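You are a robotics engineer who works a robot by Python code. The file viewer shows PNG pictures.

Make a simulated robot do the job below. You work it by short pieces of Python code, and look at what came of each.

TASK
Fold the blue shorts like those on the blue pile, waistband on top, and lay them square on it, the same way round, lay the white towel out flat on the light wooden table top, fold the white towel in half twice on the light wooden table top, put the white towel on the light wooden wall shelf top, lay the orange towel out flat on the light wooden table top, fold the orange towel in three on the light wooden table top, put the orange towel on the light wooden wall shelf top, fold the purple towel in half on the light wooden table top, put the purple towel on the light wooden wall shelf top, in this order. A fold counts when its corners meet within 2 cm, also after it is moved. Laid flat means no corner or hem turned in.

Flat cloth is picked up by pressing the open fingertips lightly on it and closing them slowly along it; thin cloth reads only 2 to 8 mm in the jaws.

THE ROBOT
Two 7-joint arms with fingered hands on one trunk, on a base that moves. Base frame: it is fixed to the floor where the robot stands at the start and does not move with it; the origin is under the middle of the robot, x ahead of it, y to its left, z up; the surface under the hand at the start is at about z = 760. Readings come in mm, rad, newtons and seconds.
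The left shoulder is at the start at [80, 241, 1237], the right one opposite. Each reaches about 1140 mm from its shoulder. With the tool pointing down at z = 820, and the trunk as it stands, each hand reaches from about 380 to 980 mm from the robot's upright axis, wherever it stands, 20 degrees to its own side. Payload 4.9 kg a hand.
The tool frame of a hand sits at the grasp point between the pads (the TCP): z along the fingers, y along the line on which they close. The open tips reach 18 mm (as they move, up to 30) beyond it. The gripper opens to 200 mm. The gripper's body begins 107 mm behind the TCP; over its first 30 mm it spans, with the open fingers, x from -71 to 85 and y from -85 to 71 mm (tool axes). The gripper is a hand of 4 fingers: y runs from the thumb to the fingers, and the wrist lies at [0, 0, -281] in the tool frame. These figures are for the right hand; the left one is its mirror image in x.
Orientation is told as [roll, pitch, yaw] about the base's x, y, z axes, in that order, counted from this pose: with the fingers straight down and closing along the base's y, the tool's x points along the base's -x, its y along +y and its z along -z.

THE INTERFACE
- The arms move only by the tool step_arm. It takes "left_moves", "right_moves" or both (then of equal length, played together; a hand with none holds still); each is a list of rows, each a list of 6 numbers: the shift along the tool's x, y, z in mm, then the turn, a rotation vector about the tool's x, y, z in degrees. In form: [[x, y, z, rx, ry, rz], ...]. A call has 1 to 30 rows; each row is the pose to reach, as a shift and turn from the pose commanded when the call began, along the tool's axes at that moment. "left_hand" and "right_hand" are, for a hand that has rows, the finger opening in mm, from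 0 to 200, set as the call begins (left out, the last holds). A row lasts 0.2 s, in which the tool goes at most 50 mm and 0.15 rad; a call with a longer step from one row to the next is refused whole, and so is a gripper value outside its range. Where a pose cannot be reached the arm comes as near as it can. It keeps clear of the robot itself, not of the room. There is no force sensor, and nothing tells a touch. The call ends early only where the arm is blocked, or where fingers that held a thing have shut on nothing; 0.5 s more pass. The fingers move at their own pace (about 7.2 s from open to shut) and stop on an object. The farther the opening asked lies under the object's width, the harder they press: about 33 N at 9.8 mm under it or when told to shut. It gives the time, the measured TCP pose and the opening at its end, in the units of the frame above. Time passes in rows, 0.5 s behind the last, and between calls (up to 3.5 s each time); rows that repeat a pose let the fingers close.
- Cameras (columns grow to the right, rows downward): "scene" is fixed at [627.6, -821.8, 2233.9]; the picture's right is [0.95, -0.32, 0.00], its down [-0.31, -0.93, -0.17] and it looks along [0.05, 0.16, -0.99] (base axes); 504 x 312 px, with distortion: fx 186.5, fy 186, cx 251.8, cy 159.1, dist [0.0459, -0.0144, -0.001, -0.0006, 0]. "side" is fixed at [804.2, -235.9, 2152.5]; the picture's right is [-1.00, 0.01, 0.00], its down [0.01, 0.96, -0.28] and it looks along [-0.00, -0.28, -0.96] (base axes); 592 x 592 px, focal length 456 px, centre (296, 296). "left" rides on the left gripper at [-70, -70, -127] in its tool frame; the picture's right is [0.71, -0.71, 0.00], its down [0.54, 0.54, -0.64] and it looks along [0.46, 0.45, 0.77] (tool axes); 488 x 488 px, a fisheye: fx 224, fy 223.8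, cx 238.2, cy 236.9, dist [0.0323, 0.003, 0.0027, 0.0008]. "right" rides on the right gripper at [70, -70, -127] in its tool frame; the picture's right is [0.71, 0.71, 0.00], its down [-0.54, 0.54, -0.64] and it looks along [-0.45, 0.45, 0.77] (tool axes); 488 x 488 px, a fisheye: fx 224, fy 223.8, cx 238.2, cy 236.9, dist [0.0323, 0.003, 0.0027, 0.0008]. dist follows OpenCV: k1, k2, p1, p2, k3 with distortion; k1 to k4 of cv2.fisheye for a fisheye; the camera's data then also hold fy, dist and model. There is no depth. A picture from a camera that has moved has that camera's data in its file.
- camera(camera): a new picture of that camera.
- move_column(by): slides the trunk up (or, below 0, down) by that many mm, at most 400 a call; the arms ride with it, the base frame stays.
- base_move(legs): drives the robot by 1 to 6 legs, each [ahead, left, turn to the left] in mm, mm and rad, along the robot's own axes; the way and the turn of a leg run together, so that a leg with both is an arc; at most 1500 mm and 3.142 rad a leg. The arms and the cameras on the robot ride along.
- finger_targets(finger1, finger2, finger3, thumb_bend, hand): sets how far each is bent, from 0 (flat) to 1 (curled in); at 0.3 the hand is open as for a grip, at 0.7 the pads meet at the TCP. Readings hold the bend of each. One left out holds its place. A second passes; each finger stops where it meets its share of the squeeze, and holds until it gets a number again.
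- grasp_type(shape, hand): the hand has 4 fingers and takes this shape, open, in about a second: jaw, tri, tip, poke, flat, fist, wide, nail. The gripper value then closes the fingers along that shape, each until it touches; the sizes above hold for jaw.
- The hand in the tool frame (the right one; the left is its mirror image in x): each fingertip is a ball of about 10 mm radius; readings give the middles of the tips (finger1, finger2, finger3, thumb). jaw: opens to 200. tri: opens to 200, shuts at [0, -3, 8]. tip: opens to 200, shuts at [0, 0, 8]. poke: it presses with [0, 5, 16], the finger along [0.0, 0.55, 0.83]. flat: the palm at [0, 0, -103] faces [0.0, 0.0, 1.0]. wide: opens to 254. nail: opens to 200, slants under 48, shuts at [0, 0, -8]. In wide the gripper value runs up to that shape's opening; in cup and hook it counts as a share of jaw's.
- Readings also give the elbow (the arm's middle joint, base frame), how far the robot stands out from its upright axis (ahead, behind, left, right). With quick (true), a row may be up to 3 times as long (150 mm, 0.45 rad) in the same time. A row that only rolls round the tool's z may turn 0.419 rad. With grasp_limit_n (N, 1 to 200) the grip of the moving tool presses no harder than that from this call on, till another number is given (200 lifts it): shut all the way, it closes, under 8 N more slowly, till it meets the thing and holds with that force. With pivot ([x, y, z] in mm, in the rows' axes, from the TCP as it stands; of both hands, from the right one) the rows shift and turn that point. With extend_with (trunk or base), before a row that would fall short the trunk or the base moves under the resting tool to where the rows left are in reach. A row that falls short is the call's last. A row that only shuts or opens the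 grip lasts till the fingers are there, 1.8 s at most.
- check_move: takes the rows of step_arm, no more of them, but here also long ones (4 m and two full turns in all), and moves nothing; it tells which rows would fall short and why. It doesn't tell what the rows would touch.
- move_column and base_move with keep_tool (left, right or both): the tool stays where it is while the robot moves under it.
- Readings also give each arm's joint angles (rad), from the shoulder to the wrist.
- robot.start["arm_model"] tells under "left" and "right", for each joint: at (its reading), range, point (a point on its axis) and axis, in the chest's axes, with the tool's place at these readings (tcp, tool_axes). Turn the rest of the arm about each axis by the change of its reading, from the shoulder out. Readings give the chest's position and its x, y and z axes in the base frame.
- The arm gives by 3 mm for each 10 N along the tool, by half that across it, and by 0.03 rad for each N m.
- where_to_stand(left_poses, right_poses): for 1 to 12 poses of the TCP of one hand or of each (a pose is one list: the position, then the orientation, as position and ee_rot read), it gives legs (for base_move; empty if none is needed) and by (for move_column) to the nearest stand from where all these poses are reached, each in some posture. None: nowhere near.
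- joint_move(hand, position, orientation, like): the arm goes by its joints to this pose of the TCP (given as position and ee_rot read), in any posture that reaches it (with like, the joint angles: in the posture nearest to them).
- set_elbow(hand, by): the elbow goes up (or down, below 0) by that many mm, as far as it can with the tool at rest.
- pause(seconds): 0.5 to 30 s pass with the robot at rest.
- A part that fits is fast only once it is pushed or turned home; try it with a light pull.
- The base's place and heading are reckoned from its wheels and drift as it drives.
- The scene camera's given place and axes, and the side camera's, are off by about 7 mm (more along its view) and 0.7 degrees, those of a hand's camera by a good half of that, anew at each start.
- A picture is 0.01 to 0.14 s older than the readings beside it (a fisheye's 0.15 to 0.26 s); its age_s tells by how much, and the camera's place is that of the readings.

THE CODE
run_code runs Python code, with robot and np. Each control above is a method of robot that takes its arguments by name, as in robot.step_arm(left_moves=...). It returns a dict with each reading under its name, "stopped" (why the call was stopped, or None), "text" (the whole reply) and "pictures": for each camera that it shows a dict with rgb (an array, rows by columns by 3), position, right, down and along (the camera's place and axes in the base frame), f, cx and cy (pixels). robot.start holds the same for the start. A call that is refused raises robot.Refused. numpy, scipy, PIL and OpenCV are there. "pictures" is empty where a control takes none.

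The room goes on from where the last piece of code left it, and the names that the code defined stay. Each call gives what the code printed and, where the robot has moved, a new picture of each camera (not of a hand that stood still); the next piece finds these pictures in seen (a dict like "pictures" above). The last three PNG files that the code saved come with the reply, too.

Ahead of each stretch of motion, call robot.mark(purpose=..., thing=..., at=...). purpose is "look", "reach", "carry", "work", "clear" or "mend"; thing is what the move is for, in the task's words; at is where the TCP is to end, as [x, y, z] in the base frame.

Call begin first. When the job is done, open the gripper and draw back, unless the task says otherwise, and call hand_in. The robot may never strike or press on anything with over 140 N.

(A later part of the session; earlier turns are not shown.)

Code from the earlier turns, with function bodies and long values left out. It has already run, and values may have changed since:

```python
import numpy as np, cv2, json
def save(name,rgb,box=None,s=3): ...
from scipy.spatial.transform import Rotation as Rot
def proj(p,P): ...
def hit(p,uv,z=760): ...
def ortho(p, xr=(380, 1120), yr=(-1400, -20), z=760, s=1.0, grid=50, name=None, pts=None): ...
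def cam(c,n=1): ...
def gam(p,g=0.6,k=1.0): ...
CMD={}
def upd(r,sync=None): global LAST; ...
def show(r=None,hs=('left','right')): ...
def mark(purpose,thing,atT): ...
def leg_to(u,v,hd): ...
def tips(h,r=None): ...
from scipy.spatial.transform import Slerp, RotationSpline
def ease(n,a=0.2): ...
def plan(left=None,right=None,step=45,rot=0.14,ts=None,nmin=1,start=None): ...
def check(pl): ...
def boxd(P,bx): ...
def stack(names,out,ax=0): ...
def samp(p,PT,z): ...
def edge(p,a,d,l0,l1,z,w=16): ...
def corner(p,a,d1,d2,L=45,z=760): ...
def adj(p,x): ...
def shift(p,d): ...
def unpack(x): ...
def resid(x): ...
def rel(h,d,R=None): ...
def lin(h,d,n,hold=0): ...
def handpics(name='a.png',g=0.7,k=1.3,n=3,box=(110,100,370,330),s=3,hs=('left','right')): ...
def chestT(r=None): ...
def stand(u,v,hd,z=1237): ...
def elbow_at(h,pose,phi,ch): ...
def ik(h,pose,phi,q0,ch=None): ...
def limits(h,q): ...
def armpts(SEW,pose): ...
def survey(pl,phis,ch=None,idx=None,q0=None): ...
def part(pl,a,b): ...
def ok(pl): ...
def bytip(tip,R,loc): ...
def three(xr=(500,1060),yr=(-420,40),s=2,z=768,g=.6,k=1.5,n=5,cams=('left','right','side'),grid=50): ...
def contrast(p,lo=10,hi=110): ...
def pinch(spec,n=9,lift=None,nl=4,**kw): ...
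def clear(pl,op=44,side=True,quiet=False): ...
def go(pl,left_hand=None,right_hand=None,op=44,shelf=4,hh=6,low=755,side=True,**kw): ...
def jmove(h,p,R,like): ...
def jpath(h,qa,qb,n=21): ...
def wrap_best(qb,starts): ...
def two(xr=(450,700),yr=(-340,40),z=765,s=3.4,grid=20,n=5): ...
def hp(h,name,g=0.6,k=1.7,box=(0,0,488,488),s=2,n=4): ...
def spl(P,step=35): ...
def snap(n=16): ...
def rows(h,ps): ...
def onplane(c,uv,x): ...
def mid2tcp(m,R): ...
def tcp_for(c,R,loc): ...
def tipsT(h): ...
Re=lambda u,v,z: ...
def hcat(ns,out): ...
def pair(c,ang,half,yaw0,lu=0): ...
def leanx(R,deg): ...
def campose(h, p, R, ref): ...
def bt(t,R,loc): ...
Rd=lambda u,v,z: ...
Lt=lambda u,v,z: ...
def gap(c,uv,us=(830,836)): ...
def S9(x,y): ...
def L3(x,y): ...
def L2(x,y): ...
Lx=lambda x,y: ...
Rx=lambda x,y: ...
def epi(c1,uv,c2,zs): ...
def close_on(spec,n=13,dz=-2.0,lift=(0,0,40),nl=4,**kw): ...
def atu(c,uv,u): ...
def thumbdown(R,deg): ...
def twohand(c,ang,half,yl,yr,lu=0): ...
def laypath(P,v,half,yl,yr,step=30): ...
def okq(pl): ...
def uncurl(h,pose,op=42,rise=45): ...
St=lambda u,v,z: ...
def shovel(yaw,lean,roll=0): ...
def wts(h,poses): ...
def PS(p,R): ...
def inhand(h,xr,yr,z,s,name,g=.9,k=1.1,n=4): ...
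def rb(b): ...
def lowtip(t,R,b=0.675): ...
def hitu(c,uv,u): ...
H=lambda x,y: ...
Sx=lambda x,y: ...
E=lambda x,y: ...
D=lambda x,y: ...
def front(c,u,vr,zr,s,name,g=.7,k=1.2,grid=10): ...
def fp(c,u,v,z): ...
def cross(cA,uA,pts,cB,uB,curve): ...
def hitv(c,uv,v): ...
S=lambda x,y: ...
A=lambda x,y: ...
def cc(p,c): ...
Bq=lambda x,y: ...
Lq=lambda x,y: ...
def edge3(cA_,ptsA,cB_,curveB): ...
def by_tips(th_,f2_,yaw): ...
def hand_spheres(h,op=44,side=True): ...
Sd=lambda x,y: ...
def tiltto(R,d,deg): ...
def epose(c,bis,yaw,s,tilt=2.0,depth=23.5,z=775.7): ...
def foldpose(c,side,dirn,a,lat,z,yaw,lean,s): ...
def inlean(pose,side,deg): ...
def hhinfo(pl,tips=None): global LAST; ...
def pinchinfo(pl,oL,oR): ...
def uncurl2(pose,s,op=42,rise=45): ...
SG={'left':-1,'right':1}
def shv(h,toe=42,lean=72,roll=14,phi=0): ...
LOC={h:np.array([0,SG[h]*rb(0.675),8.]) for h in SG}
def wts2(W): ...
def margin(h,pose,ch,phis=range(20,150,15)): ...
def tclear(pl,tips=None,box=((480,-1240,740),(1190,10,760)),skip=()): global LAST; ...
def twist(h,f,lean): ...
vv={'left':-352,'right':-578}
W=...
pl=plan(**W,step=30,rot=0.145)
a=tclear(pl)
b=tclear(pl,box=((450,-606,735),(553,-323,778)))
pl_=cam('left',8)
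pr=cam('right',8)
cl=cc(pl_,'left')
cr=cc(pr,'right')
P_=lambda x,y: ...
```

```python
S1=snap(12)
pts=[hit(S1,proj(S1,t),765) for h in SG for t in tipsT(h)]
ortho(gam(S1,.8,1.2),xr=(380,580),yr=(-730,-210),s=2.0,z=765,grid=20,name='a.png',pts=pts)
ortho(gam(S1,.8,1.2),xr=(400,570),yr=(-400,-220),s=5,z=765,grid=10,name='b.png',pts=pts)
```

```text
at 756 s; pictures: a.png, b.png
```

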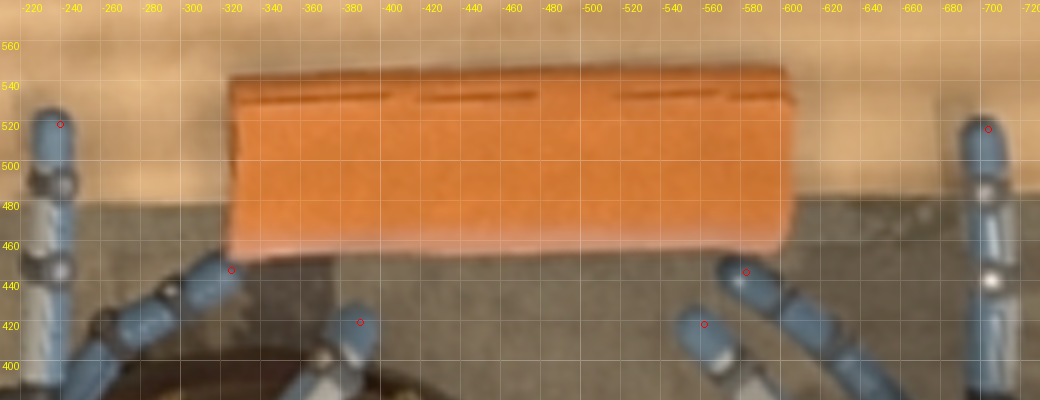

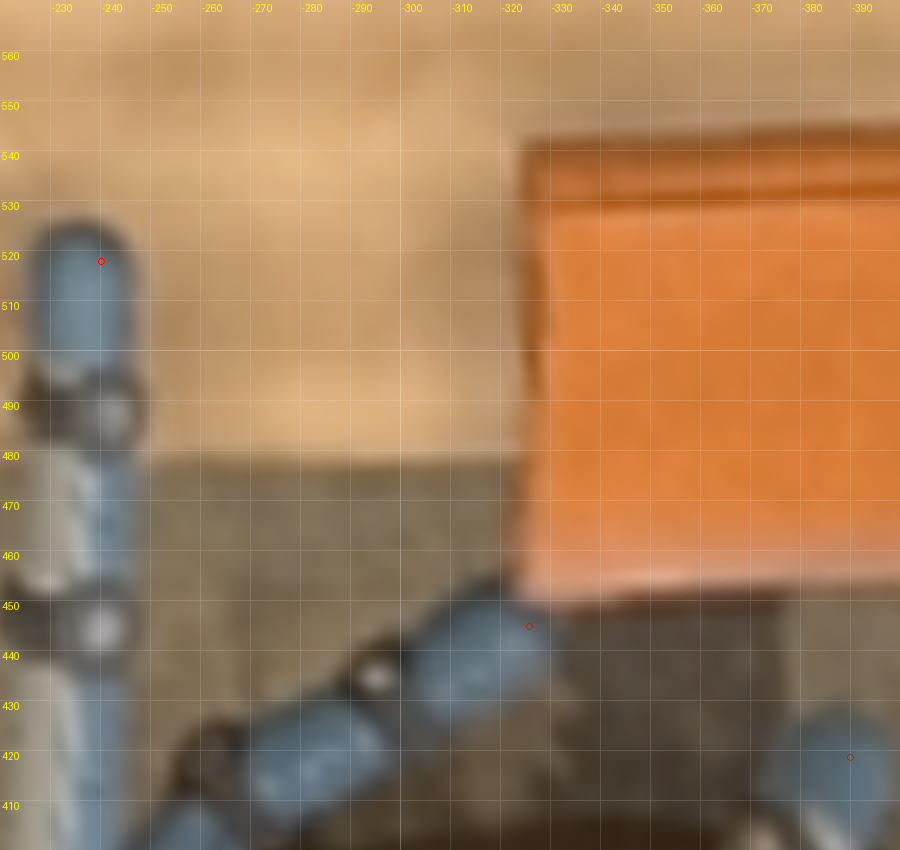

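```python
vv={'left':-355,'right':-580}; ue={'left':479.8,'right':481.7}
seq=[((-27,6,718.5),70,21),((-7,0,721),70,21),((-12,0,733),72,18),((-14.5,0,743),74,13),((-15,0,751),76,10)]
W={h:[bt((ue[h]+a,vv[h]-SG[h]*b,z),shv(h,42,l,r),LOC[h]) for (a,b,z),l,r in seq] for h in SG}
pl=plan(**W,step=9,rot=0.1,ts=[0,2.6,4.8,6.4,7.8,9])
a=tclear(pl); print(a,min(hhinfo(pl)))
go(pl,side='now',hh=10,low=650); show()
pl_=cam('left',6); pr=cam('right',6); cl=cc(pl_,'left'); cr=cc(pr,'right')
save('a.png',gam(pl_,.6,1.3)['rgb'],(130,130,350,330),4)
save('b.png',gam(pr,.6,1.3)['rgb'],(110,110,350,330),4)
```

```text
{'left': [(20, 20), (20, 20), (19, 20), (19, 20), (19, 20), (18, 27), (14, 27), (11, 27), (8, 27), (5, 27), (4, 27), (5, 27), (5, 27), (5, 27), (5, 27)], 'right': [(21, 6), (20, 6), (20, 6), (20, 6), (20, 6), (17, 13), (12, 13), (10, 13), (6, 13), (3, 13), (2, 13), (2, 13), (3, 13), (3, 13), (3, 13)]} (17, 6, 20)
rows 15 lshelf=475@7 lwall=626@7 llow=680@4 rshelf=474@7 rwall=626@7 rlow=686@4 hh=17@14
t 759.3 base T [-112. -464.] 0.2 chest z 1239.2
left: T [ 459.5 -354.1  768.6] rpy [  75.7    9.7 -134.4] open 133.1 elbow [ -3. 128. 960.] q [ 1.56  0.96 -2.37  2.11 -0.79 -0.19  1.28] err [-0.5  0.4  0.1]
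   tips [[-146.1, 0.1, -12.7], [-0.1, 86.3, 7.9], [146.3, -0.6, -11.9], [-0.1, -17.3, 8.2]] [0.0, 0.39, 0.0, 0.67]
right: T [ 461.2 -580.7  768.6] rpy [-75.9   9.8 134.5] open 156.5 elbow [  -62. -1015.   918.] q [ 1.76  0.84 -2.36  2.1  -2.52  0.13 -0.24] err [-0.7 -0.2  0.1]
   tips [[146.5, -0.4, -13.8], [-0.3, 16.8, 8.4], [-146.5, -0.1, -12.6], [-0.6, -87.3, 7.9]] [0.0, 0.67, 0.0, 0.41]
at 759 s; pictures: scene, right, left, side, a.png, b.png
```

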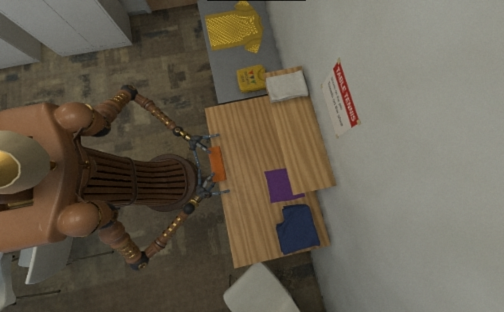

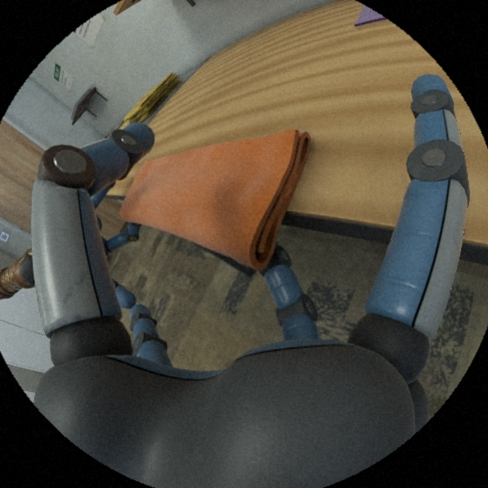

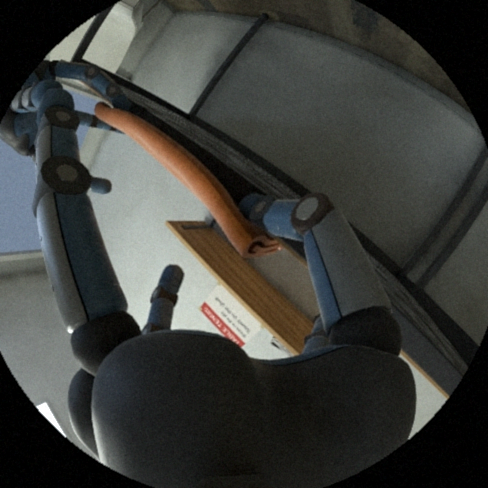

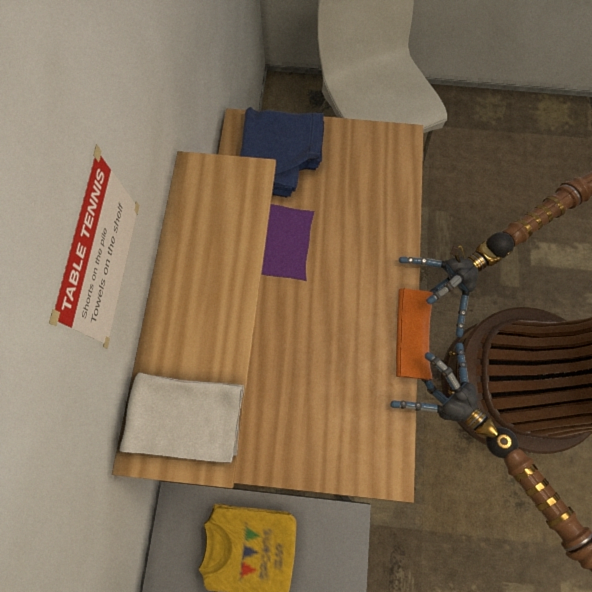

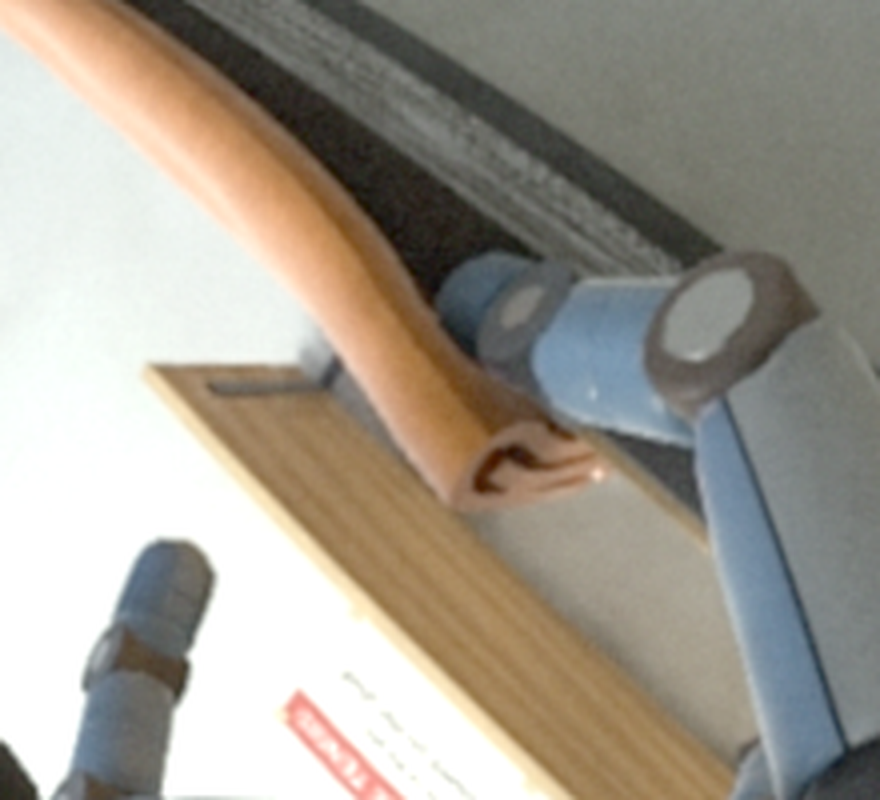

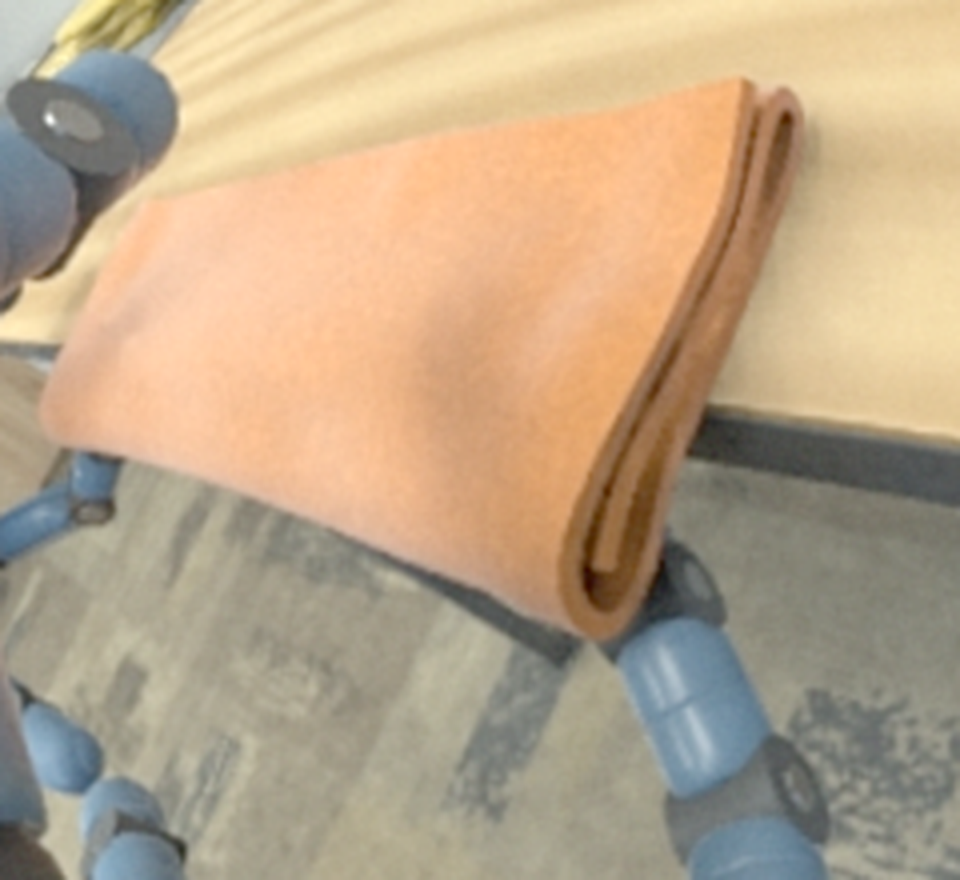

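```python
upd(robot.finger_targets(thumb_bend=0.74,hand='right'))
upd(robot.finger_targets(finger2=0.74,hand='left'))
upd(robot.pause(seconds=1.5)); show()
pl_=cam('left',6); pr=cam('right',6); cl=cc(pl_,'left'); cr=cc(pr,'right')
save('a.png',gam(pl_,.6,1.3)['rgb'],(130,130,350,330),4)
save('b.png',gam(pr,.6,1.3)['rgb'],(110,110,350,330),4)
```

```text
t 763.3 base T [-112. -464.] 0.2 chest z 1239.2
left: T [ 459.5 -354.3  768.7] rpy [  75.7    9.7 -134.5] open 133.4 elbow [ -3. 128. 960.] q [ 1.56  0.96 -2.37  2.11 -0.79 -0.19  1.28] err [-0.6  0.2  0.2]
   tips [[-146.1, 0.1, -12.7], [-0.2, 7.6, 5.8], [146.3, -0.6, -11.9], [-0.4, -17.8, 8.9]] [0.0, 0.71, 0.0, 0.67]
right: T [ 461.1 -580.5  768.6] rpy [-75.9   9.8 134.5] open 132.2 elbow [  -62. -1016.   918.] q [ 1.76  0.84 -2.36  2.1  -2.52  0.13 -0.24] err [-0.8  0.   0.1]
   tips [[146.5, -0.4, -13.8], [-0.2, 21.1, 9.1], [-146.5, -0.1, -12.6], [-0.5, -6.1, 6.5]] [0.0, 0.65, 0.0, 0.72]
at 763 s; pictures: scene, right, side, a.png, b.png
```

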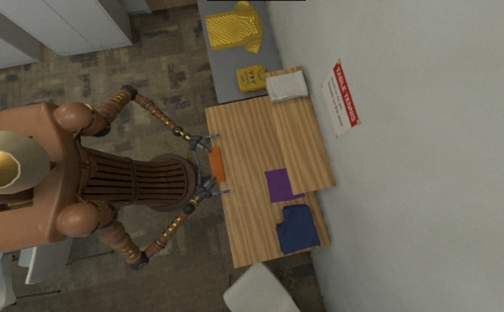

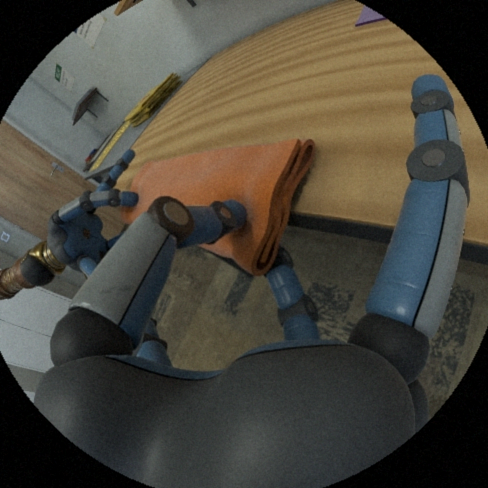

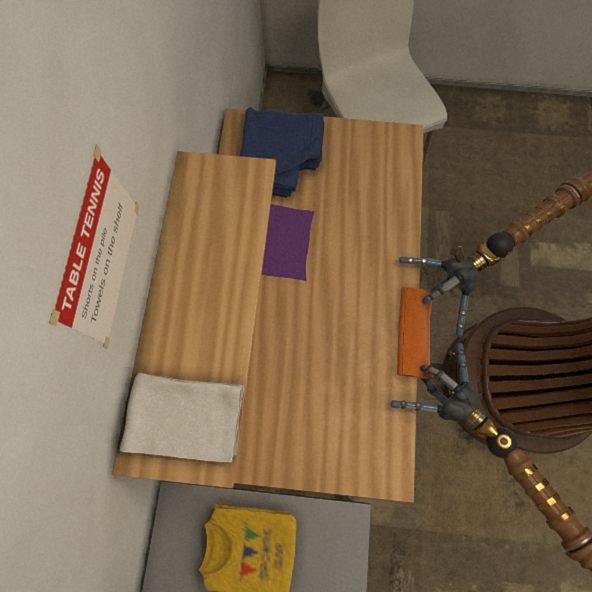

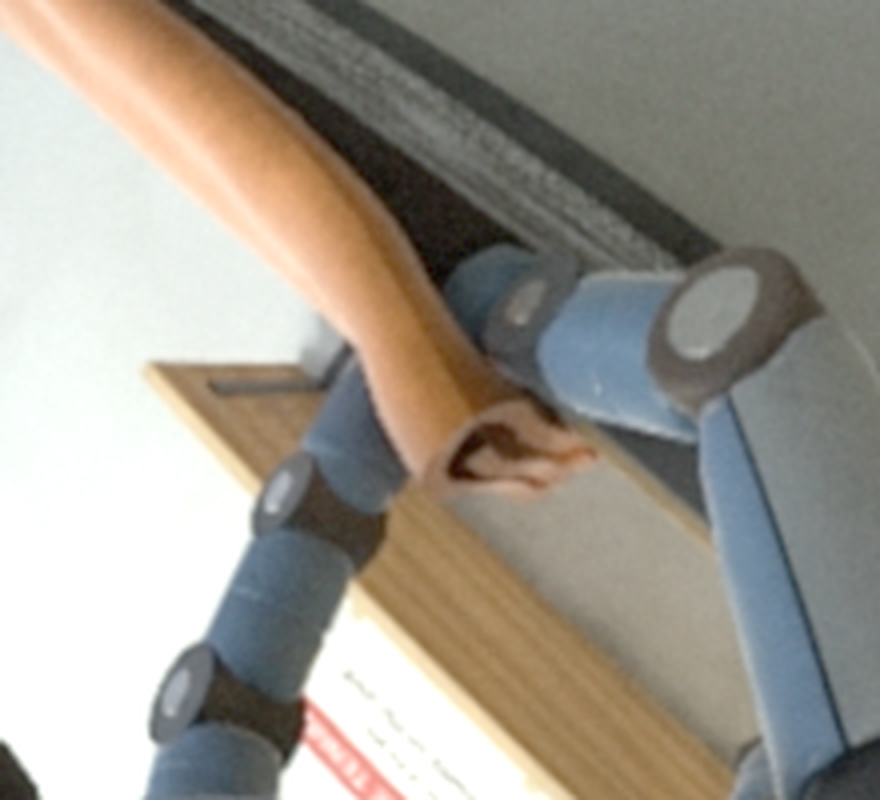

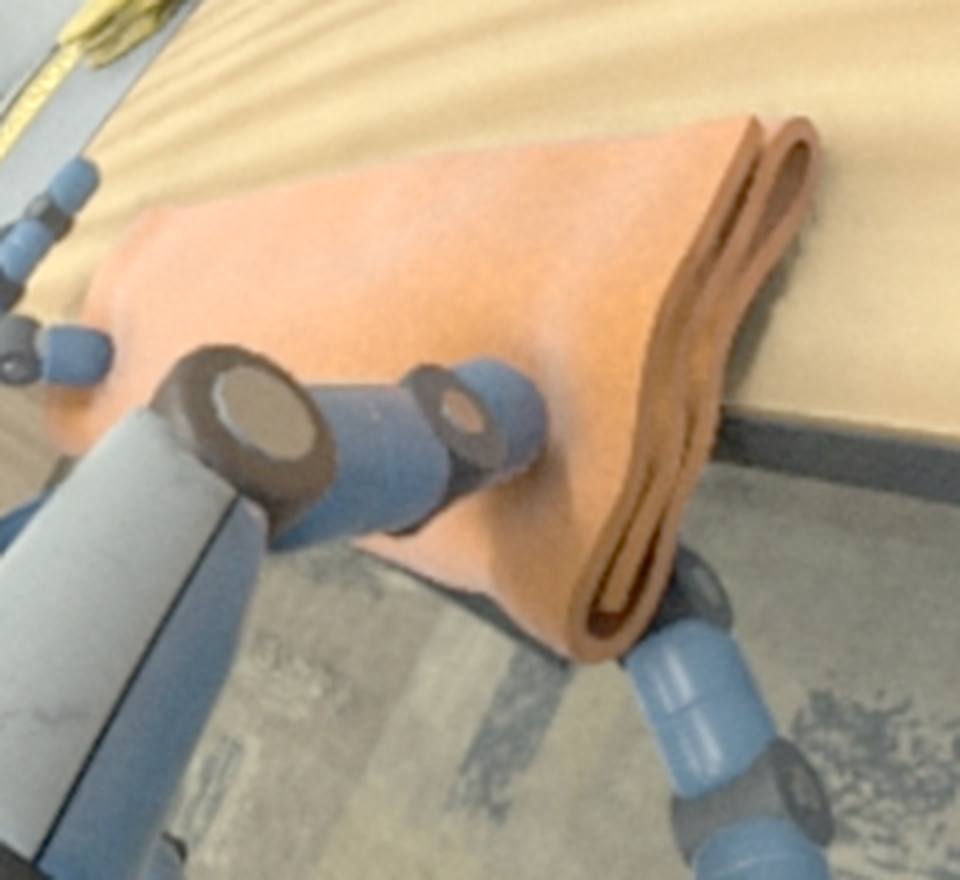

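```python
CP={'left':np.array([0,-5.1,7.3]),'right':np.array([0,7.5,7.8])}
c0={h:CMD[h][0]+CMD[h][1]@CP[h] for h in SG}; print(c0)
seq=[(4,28,12,0.5),(23,58,28,1),(54,82,42,1),(100,150,48,1),(190,330,48,1),(255,462,48,1)]
W={h:[bt(c0[h]+[a,-SG[h]*w,dz],shv(h,42,76,10,f),CP[h]) for a,dz,f,w in seq] for h in SG}
pl=plan(**W,step=40,rot=0.12,ts=[0,1.6,3.2,4.7,6.6,10.2,13])
a=tclear(pl); print([min(a[h]) for h in a],min(hhinfo(pl)))
mark('carry','orange towel',(985,-770,1145))
go(pl,side='now',hh=8,low=650); show()
pl_=cam('left',6); pr=cam('right',6); cl=cc(pl_,'left'); cr=cc(pr,'right')
save('a.png',gam(pl_,.6,1.3)['rgb'],(60,60,380,360),3)
save('b.png',gam(pr,.6,1.3)['rgb'],(70,70,390,370),3)
```

```text
{'left': array([ 464.97382184, -357.76189327,  761.82378083]), 'right': array([ 467.08829683, -577.60579259,  759.40948848])}
[(5, 27), (3, 13)] (17, 6, 20)
rows 24 lshelf=140@23 lwall=386@23 llow=712@0 rshelf=138@23 rwall=383@23 rlow=720@0 hh=17@1
t 770.9 base T [-112. -464.] 0.2 chest z 1240.1
left: T [ 720.8 -353.2 1232.1] rpy [  40.5  -23.6 -129.8] open 133.8 elbow [ 316.   57. 1279.] q [ 0.75  1.62 -1.2   1.48  1.89 -1.2   0.2 ] err [-0.8  0.3  0.2]
   tips [[-146.1, 0.1, -12.7], [-1.9, 5.8, 3.4], [146.3, -0.6, -11.9], [0.2, -20.3, 10.0]] [0.0, 0.72, 0.0, 0.67]
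right: T [ 724.8 -581.  1231.6] rpy [-40.4 -23.7 130.1] open 132.2 elbow [ 323. -976. 1255.] q [ 0.74  1.56 -1.12  1.47 -1.32  1.28  0.19] err [-0.5  0.5  0.3]
   tips [[146.5, -0.4, -13.8], [0.9, 22.4, 10.0], [-146.5, -0.1, -12.6], [0.1, -4.0, 4.7]] [0.0, 0.64, 0.0, 0.73]
at 772 s; pictures: scene, right, left, side, a.png, b.png
```

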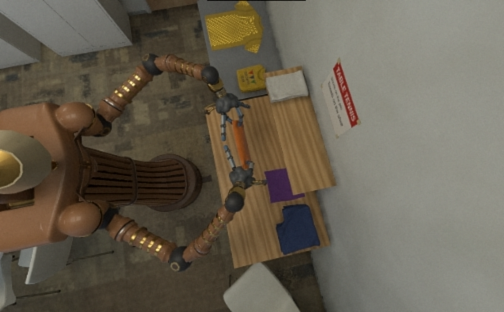

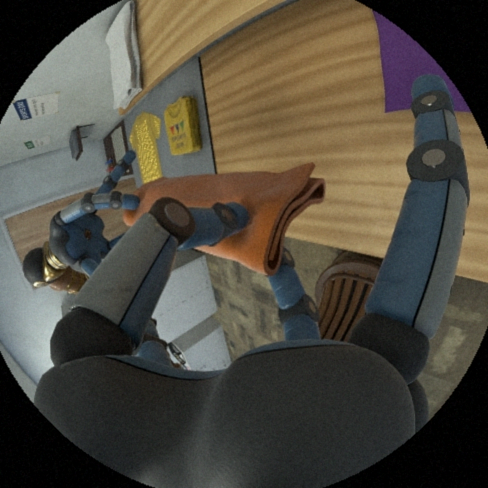

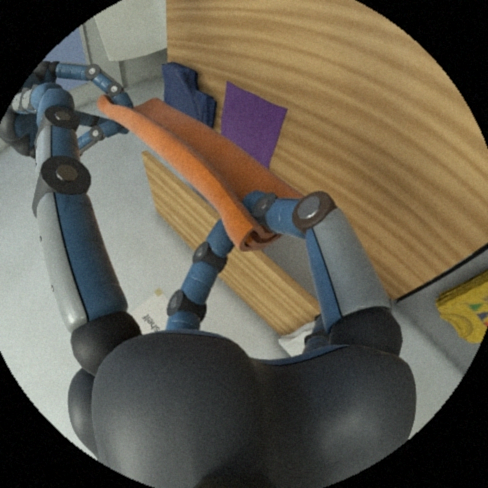

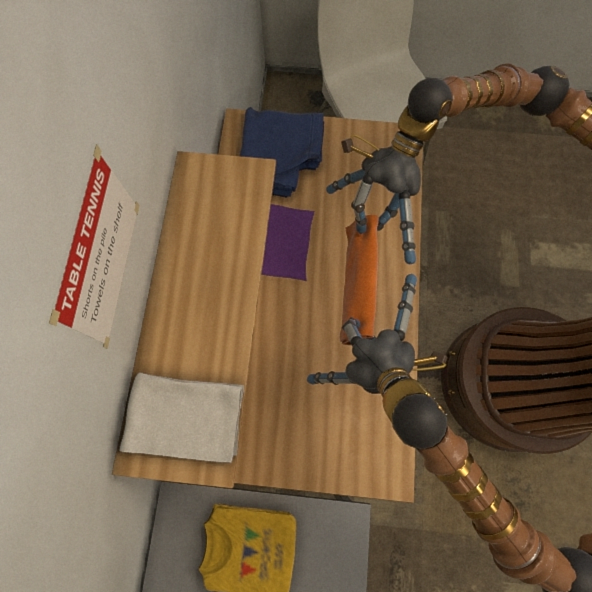

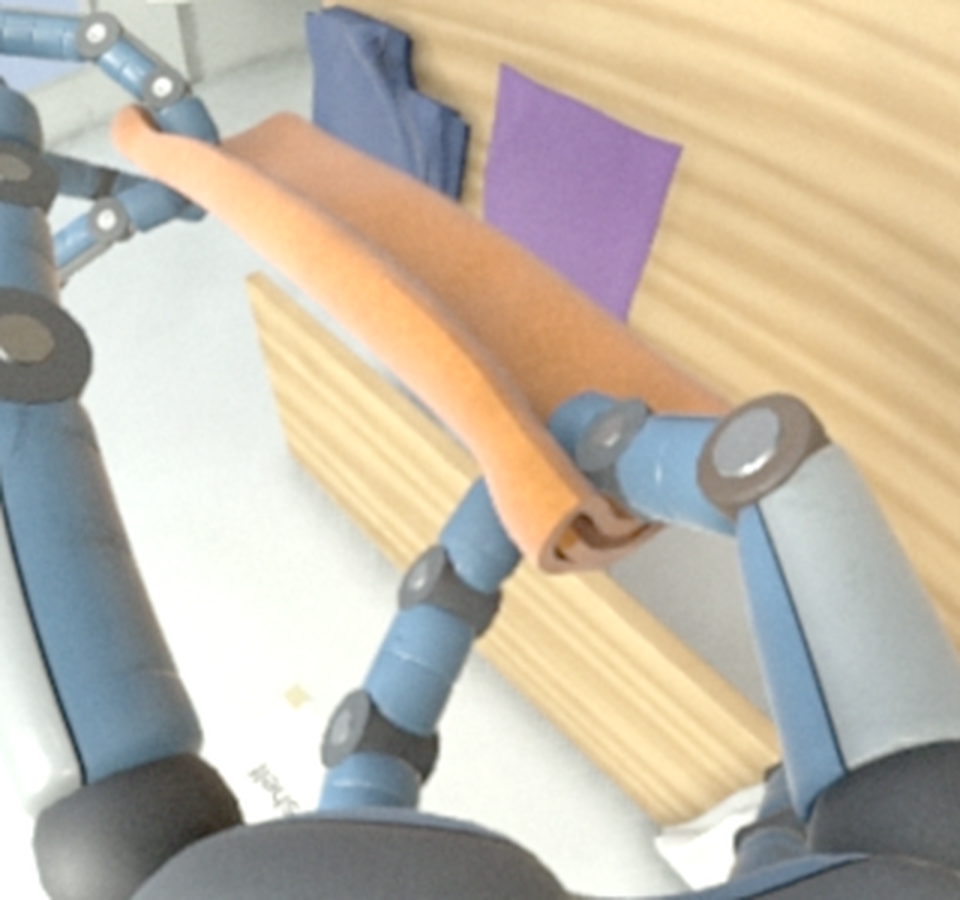

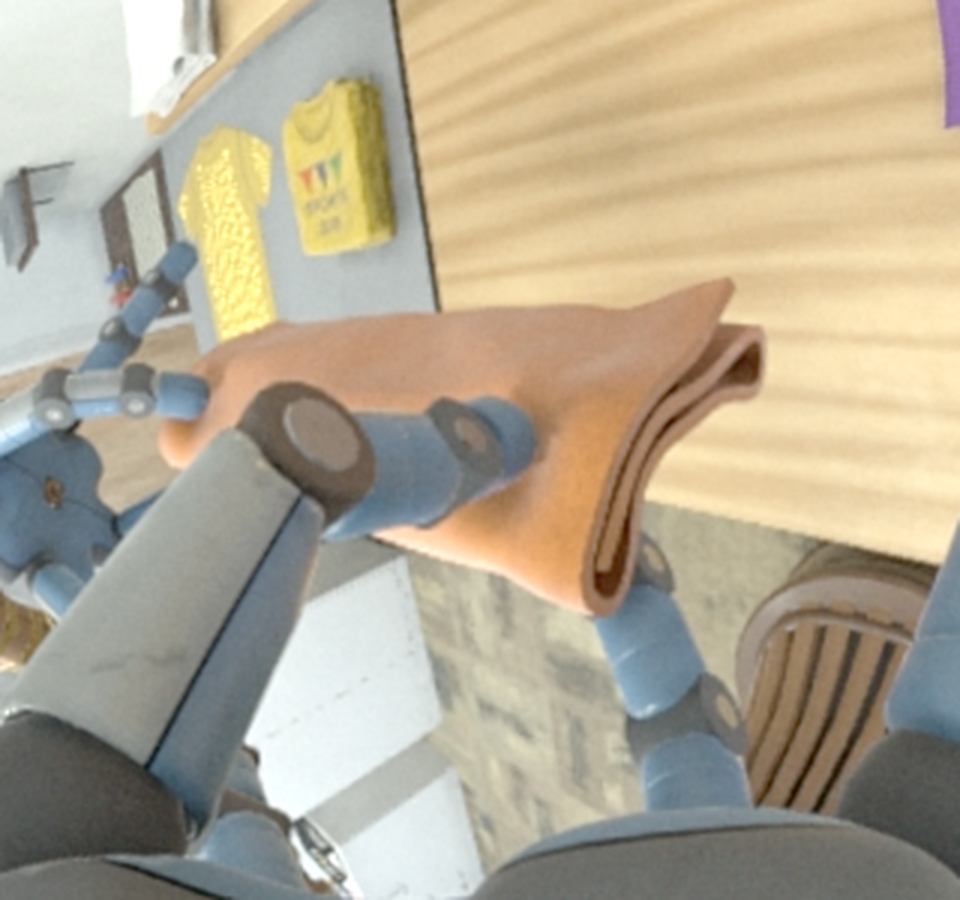

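```python
print(leg_to(85,-655,0))
upd(robot.base_move(legs=[leg_to(85,-655,0)]),['left','right']); show()
pl_=cam('left',6); pr=cam('right',6); cl=cc(pl_,'left'); cr=cc(pr,'right')
S1=snap(10)
pts=[hit(S1,proj(S1,t),1119) for h in SG for t in tipsT(h)]
ortho(gam(S1,.8,1.2),xr=(760,1220),yr=(-960,-180),s=1.4,z=1119,grid=20,name='a.png',pts=pts)
ortho(gam(cr,.7,1.2),xr=(860,1220),yr=(-900,-500),s=2.4,z=1119,grid=20,name='b.png')
ortho(gam(cl,.7,1.2),xr=(860,1220),yr=(-700,-150),s=1.8,z=1119,grid=20,name='c.png')
```

```text
[196.91583972295751, -191.00661427420775, -0.0040000000000000036]
t 774.3 base T [  85. -653.] 0.3 chest z 1240.1
left: T [ 921. -545. 1232.] rpy [  40.5  -23.6 -129.9] open 133.8 elbow [ 517. -134. 1279.] q [ 0.75  1.62 -1.2   1.48  1.89 -1.2   0.2 ] err [0. 0. 0.]
   tips [[-146.1, 0.1, -12.7], [-1.9, 5.8, 3.4], [146.3, -0.6, -11.9], [0.2, -20.3, 10.0]] [0.0, 0.72, 0.0, 0.67]
right: T [ 924.6 -772.7 1231.5] rpy [-40.4 -23.7 129.9] open 132.2 elbow [  522. -1167.  1255.] q [ 0.74  1.56 -1.12  1.47 -1.32  1.28  0.19] err [0. 0. 0.]
   tips [[146.5, -0.4, -13.8], [0.9, 22.4, 10.0], [-146.5, -0.1, -12.6], [0.1, -4.0, 4.7]] [0.0, 0.64, 0.0, 0.73]
at 774 s; pictures: scene, right, left, side, a.png, b.png, c.png
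```

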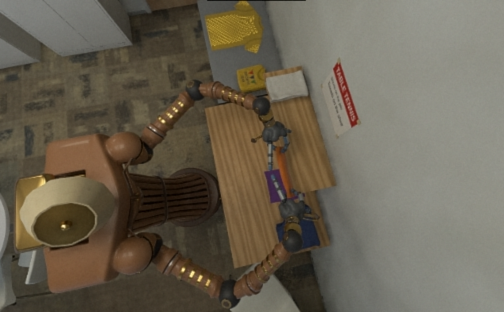

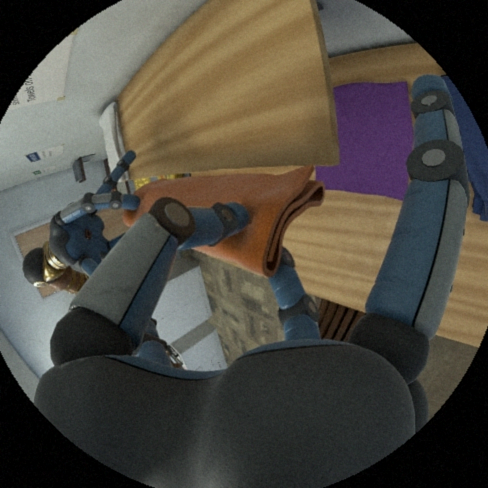

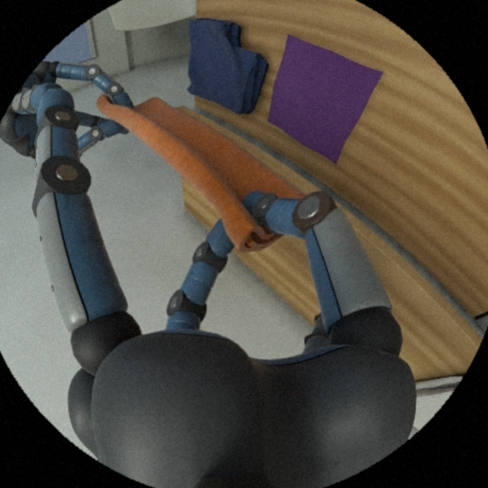

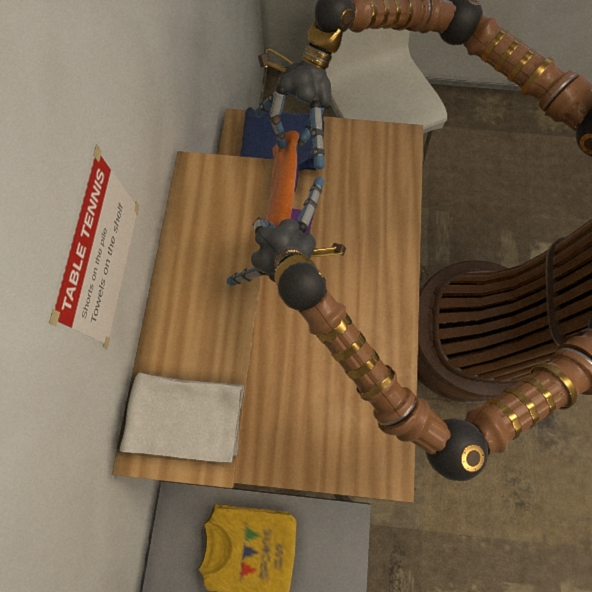

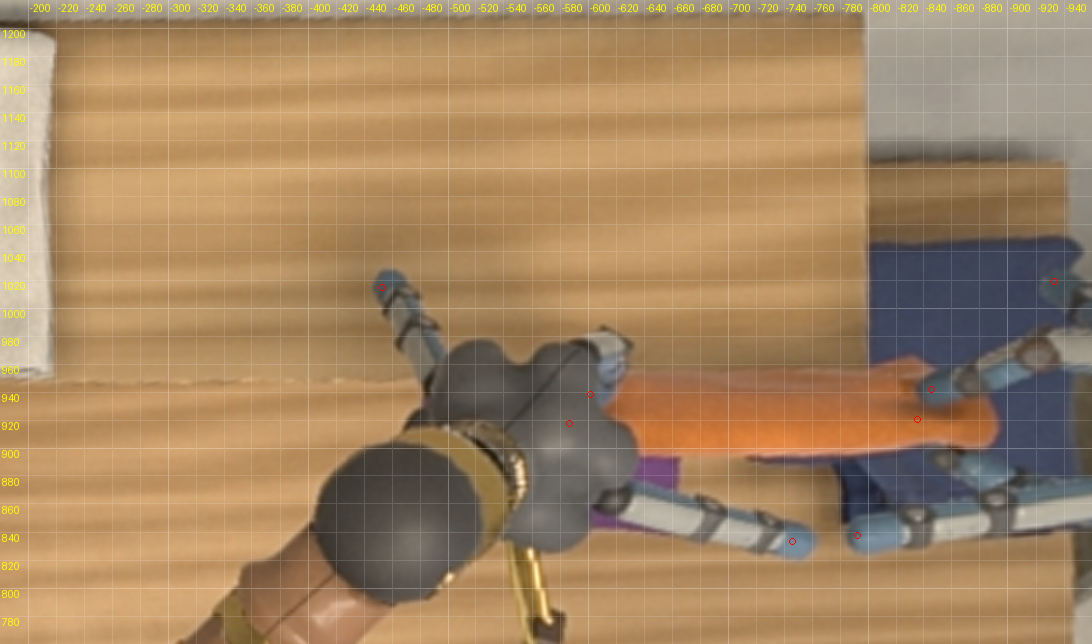

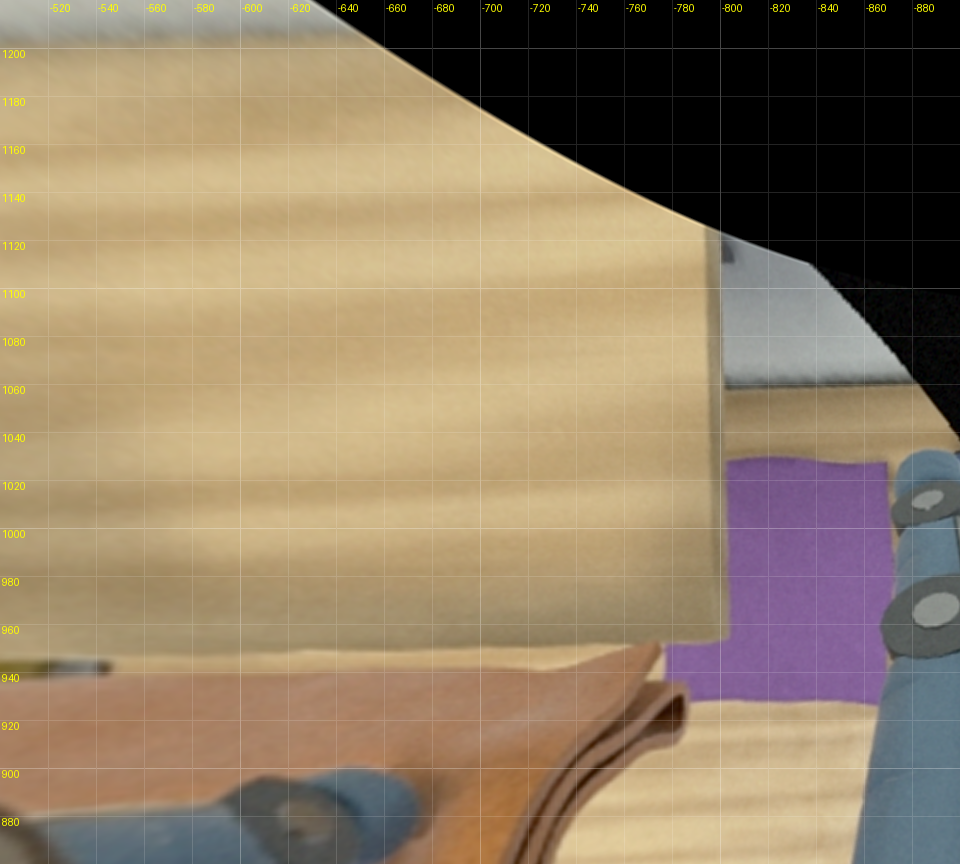

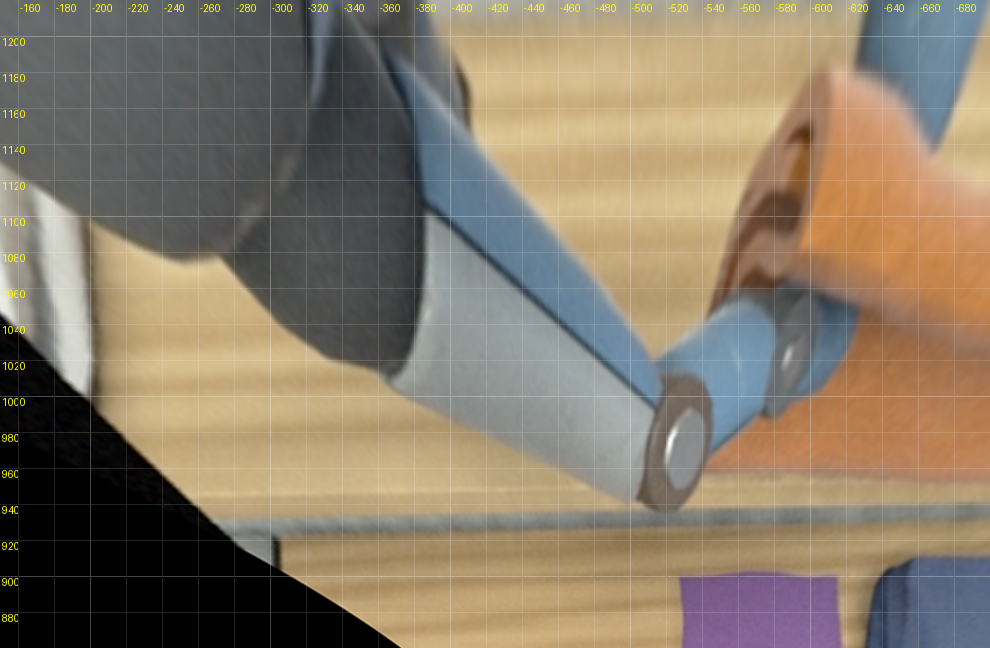

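```python
c1={h:CMD[h][0]+CMD[h][1]@CP[h] for h in SG}; print(c1, cl['position'],cr['position'])
save('a.png',gam(pl_,.6,1.3)['rgb'],(80,70,330,280),4)
pc=cam('scene',12); Sc=cc(pc,'scene'); save('b.png',gam(pc,.7,1.3)['rgb'],(245,115,325,235),8)
front(cl,895,(-820,-500),(1140,1280),3,'c.png')
```

```text
{'left': array([ 919.41637498, -548.28803734, 1223.87861607]), 'right': array([ 921.35270731, -769.79608405, 1221.61164   ])} [ 783.66160419 -489.10123769 1310.15891517] [ 976.15066766 -882.63862402 1331.09120885]
at 774 s; pictures: a.png, b.png, c.png
```

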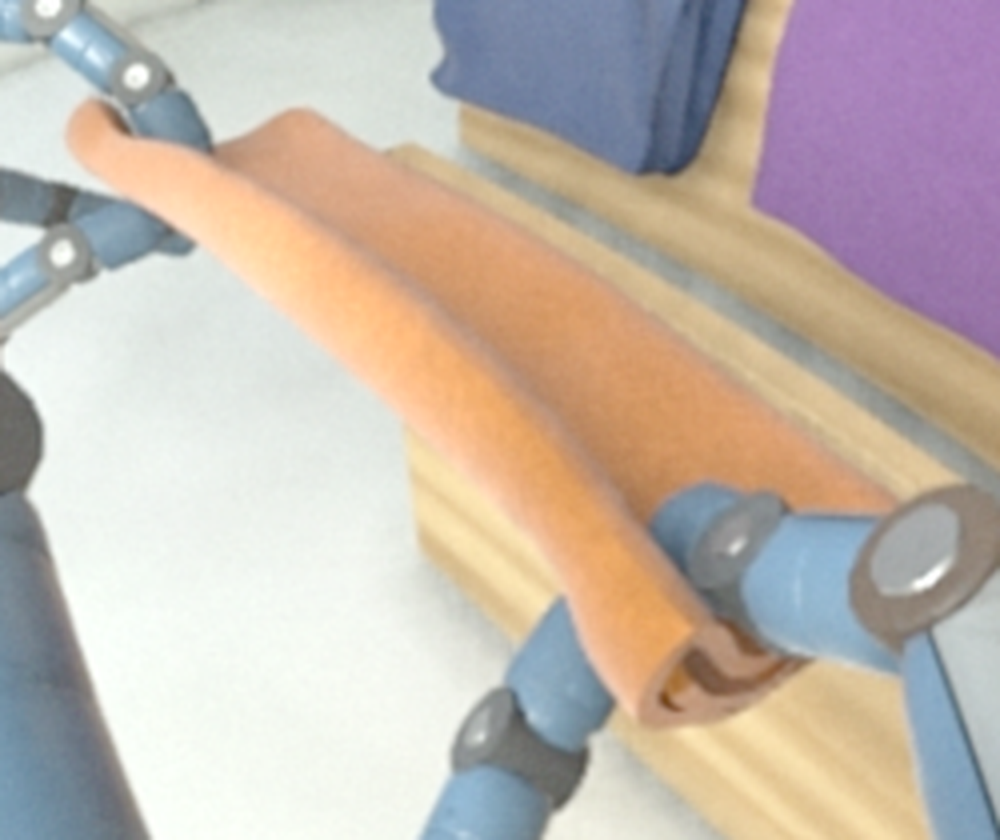

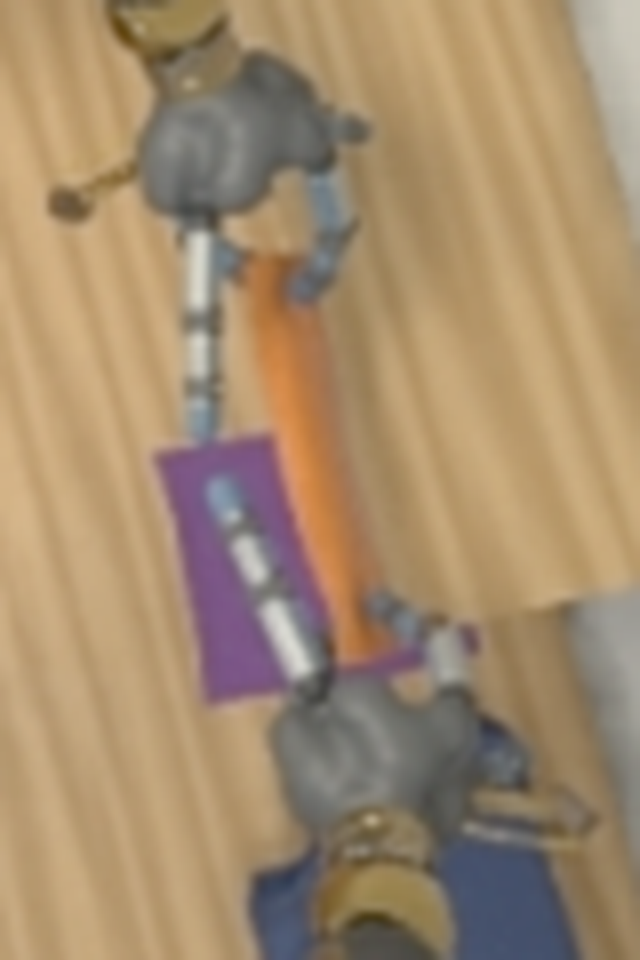

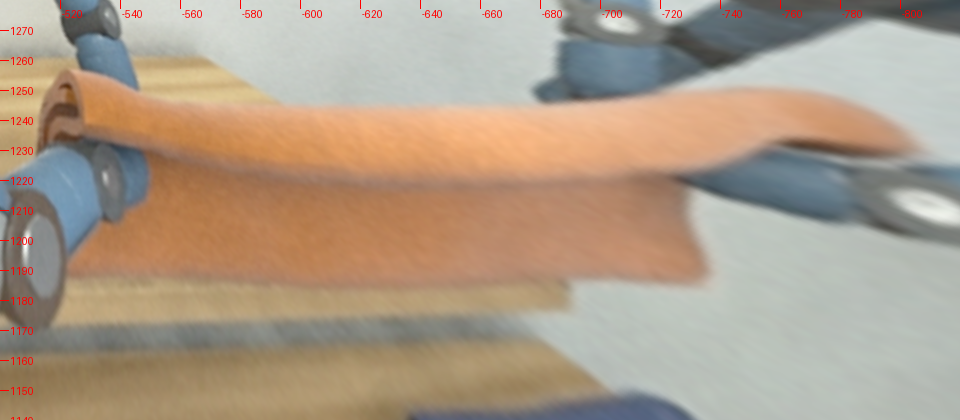

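```python
CP={'left':np.array([-0.8,-7.2,6.7]),'right':np.array([0.5,9.2,7.3])}
c1={h:CMD[h][0]+CMD[h][1]@CP[h] for h in SG}; print(c1,np.linalg.norm(c1['left']-c1['right']))
sp=np.linalg.norm(c1['left']-c1['right']); vc=-641.5
def mix(Ra,Rb,f): return Slerp([0,1],Rot.from_matrix([Ra,Rb]))(f).as_matrix()
Ra={h:CMD[h][1] for h in SG}; Rb={h:shv(h,42,44,-1,0) for h in SG}
seq=[(1010,1220,.15),(1078,1207,.4),(1080,1195,.45),(1057,1183,.62),(1030,1164,.85),(1012,1148,1),(1010,1143,1)]
W={h:[bt((u+SG[h]*1.5,vc-SG[h]*sp/2,z),mix(Ra[h],Rb[h],f),CP[h]) for u,z,f in seq] for h in SG}
pl=plan(**W,step=24,rot=0.1,ts=[0,3.4,6.4,7.8,9.8,12,13.8,14.8])
a=tclear(pl,box=((948,-797,1100),(1210,0,1119))); print(a,min(hhinfo(pl))); check(pl)
```

```text
{'left': array([ 917.18941757, -547.85332784, 1223.36706126]), 'right': array([ 920.21826239, -770.96294194, 1220.7505492 ])} 223.1455129254566
{'left': [(53, 20), (54, 20), (54, 20), (55, 20), (57, 20), (58, 20), (59, 20), (61, 20), (61, 20), (58, 20), (53, 20), (49, 20), (48, 27), (43, 27), (36, 27), (29, 27), (22, 27), (14, 27), (8, 27), (5, 27), (3, 27), (3, 27)], 'right': [(87, 13), (84, 13), (82, 13), (82, 13), (82, 13), (81, 13), (80, 13), (76, 13), (71, 13), (66, 13), (59, 13), (53, 13), (48, 13), (43, 13), (37, 13), (29, 13), (22, 13), (14, 13), (9, 13), (6, 13), (4, 13), (3, 13)]} (-6, 6, 20)
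every row is in reach
left fingertips at the last pose, as now bent (base frame): [[834.0, -726.0, 1164.0], [951.0, -640.0, 1154.0], [1049.0, -529.0, 1160.0], [943.0, -628.0, 1132.0]]
right fingertips at the last pose, as now bent (base frame): [[1003.0, -979.0, 1164.0], [920.0, -860.0, 1133.0], [835.0, -740.0, 1166.0], [932.0, -850.0, 1155.0]]
at 774 s; pictures: scene, side
```

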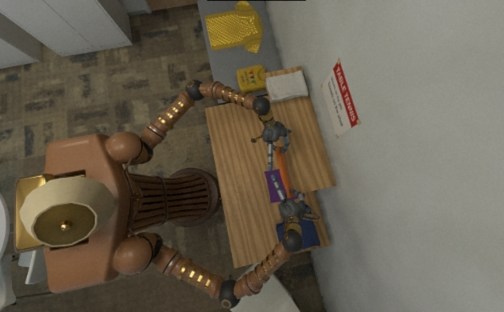

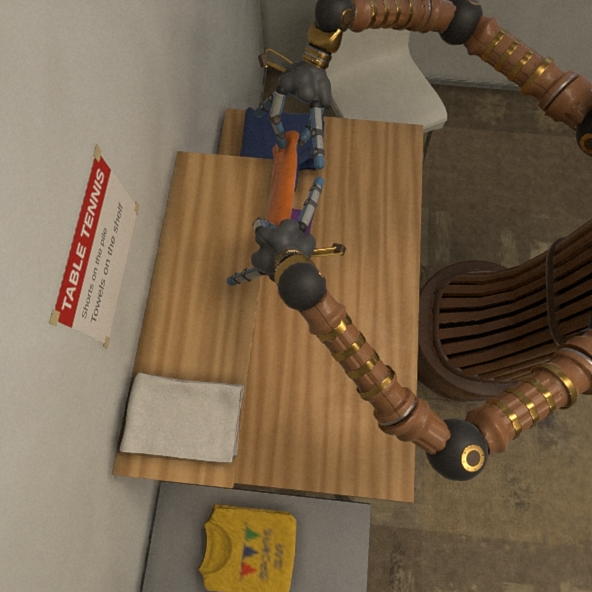

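```python
Rb={'left':shv('left',48,45,-1,0),'right':shv('right',47,46,-9,0)}
W={h:[bt((u+SG[h]*1.5,vc-SG[h]*sp/2,z),mix(Ra[h],Rb[h],f),CP[h]) for u,z,f in seq] for h in SG}
pl=plan(**W,step=24,rot=0.1,ts=[0,3.4,6.4,7.8,9.8,12,13.8,14.8])
a=tclear(pl,box=((948,-797,1100),(1210,0,1119))); print([min(a[h]) for h in a],[x[0] for x in hhinfo(pl)])
assert min(hhinfo(pl))[0]>8 and min(min(a[h])[0] for h in a)>=2
go(pl,side='now',hh=8,shelf=0); show()
pl_=cam('left',6); pr=cam('right',6); cl=cc(pl_,'left'); cr=cc(pr,'right')
save('a.png',gam(pl_,.6,1.3)['rgb'],(60,60,380,360),3)
save('b.png',gam(pr,.6,1.3)['rgb'],(70,70,390,370),3)
S1=snap(10); ortho(gam(S1,.8,1.2),xr=(900,1140),yr=(-860,-440),s=2.4,z=1130,grid=20,name='c.png')
```

```text
[(2, 27), (3, 13)] [19, 18, 18, 18, 17, 16, 15, 15, 14, 13, 13, 13, 13, 13, 13, 14, 14, 15, 15, 15, 15, 15]
rows 22 lshelf=3@21 lwall=16@10 llow=1127@21 rshelf=4@21 rwall=20@10 rlow=1128@21 hh=13@9
t 779.0 base T [  85. -653.] 0.3 chest z 1239.4
left: T [1009.1 -529.1 1153.2] rpy [  44.8   -0.8 -137.5] open 133.8 elbow [ 536. -157. 1255.] q [ 0.69  1.58 -1.31  1.39  1.65 -1.05 -0.14] err [-0.3  0.5  0.4]
   tips [[-146.1, 0.1, -12.7], [-0.5, 5.4, 4.0], [146.3, -0.6, -11.9], [0.2, -20.3, 10.0]] [0.0, 0.72, 0.0, 0.67]
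right: T [1012.6 -752.  1155. ] rpy [-45.9  -6.4 130.6] open 132.2 elbow [  545. -1136.  1237.] q [ 0.66  1.54 -1.26  1.41 -1.59  1.06  0.07] err [-0.3  0.9  0.3]
   tips [[146.5, -0.4, -13.8], [-1.2, 21.7, 9.4], [-146.5, -0.1, -12.6], [0.1, -4.0, 4.7]] [0.0, 0.64, 0.0, 0.73]
at 779 s; pictures: scene, right, left, side, a.png, b.png, c.png
```

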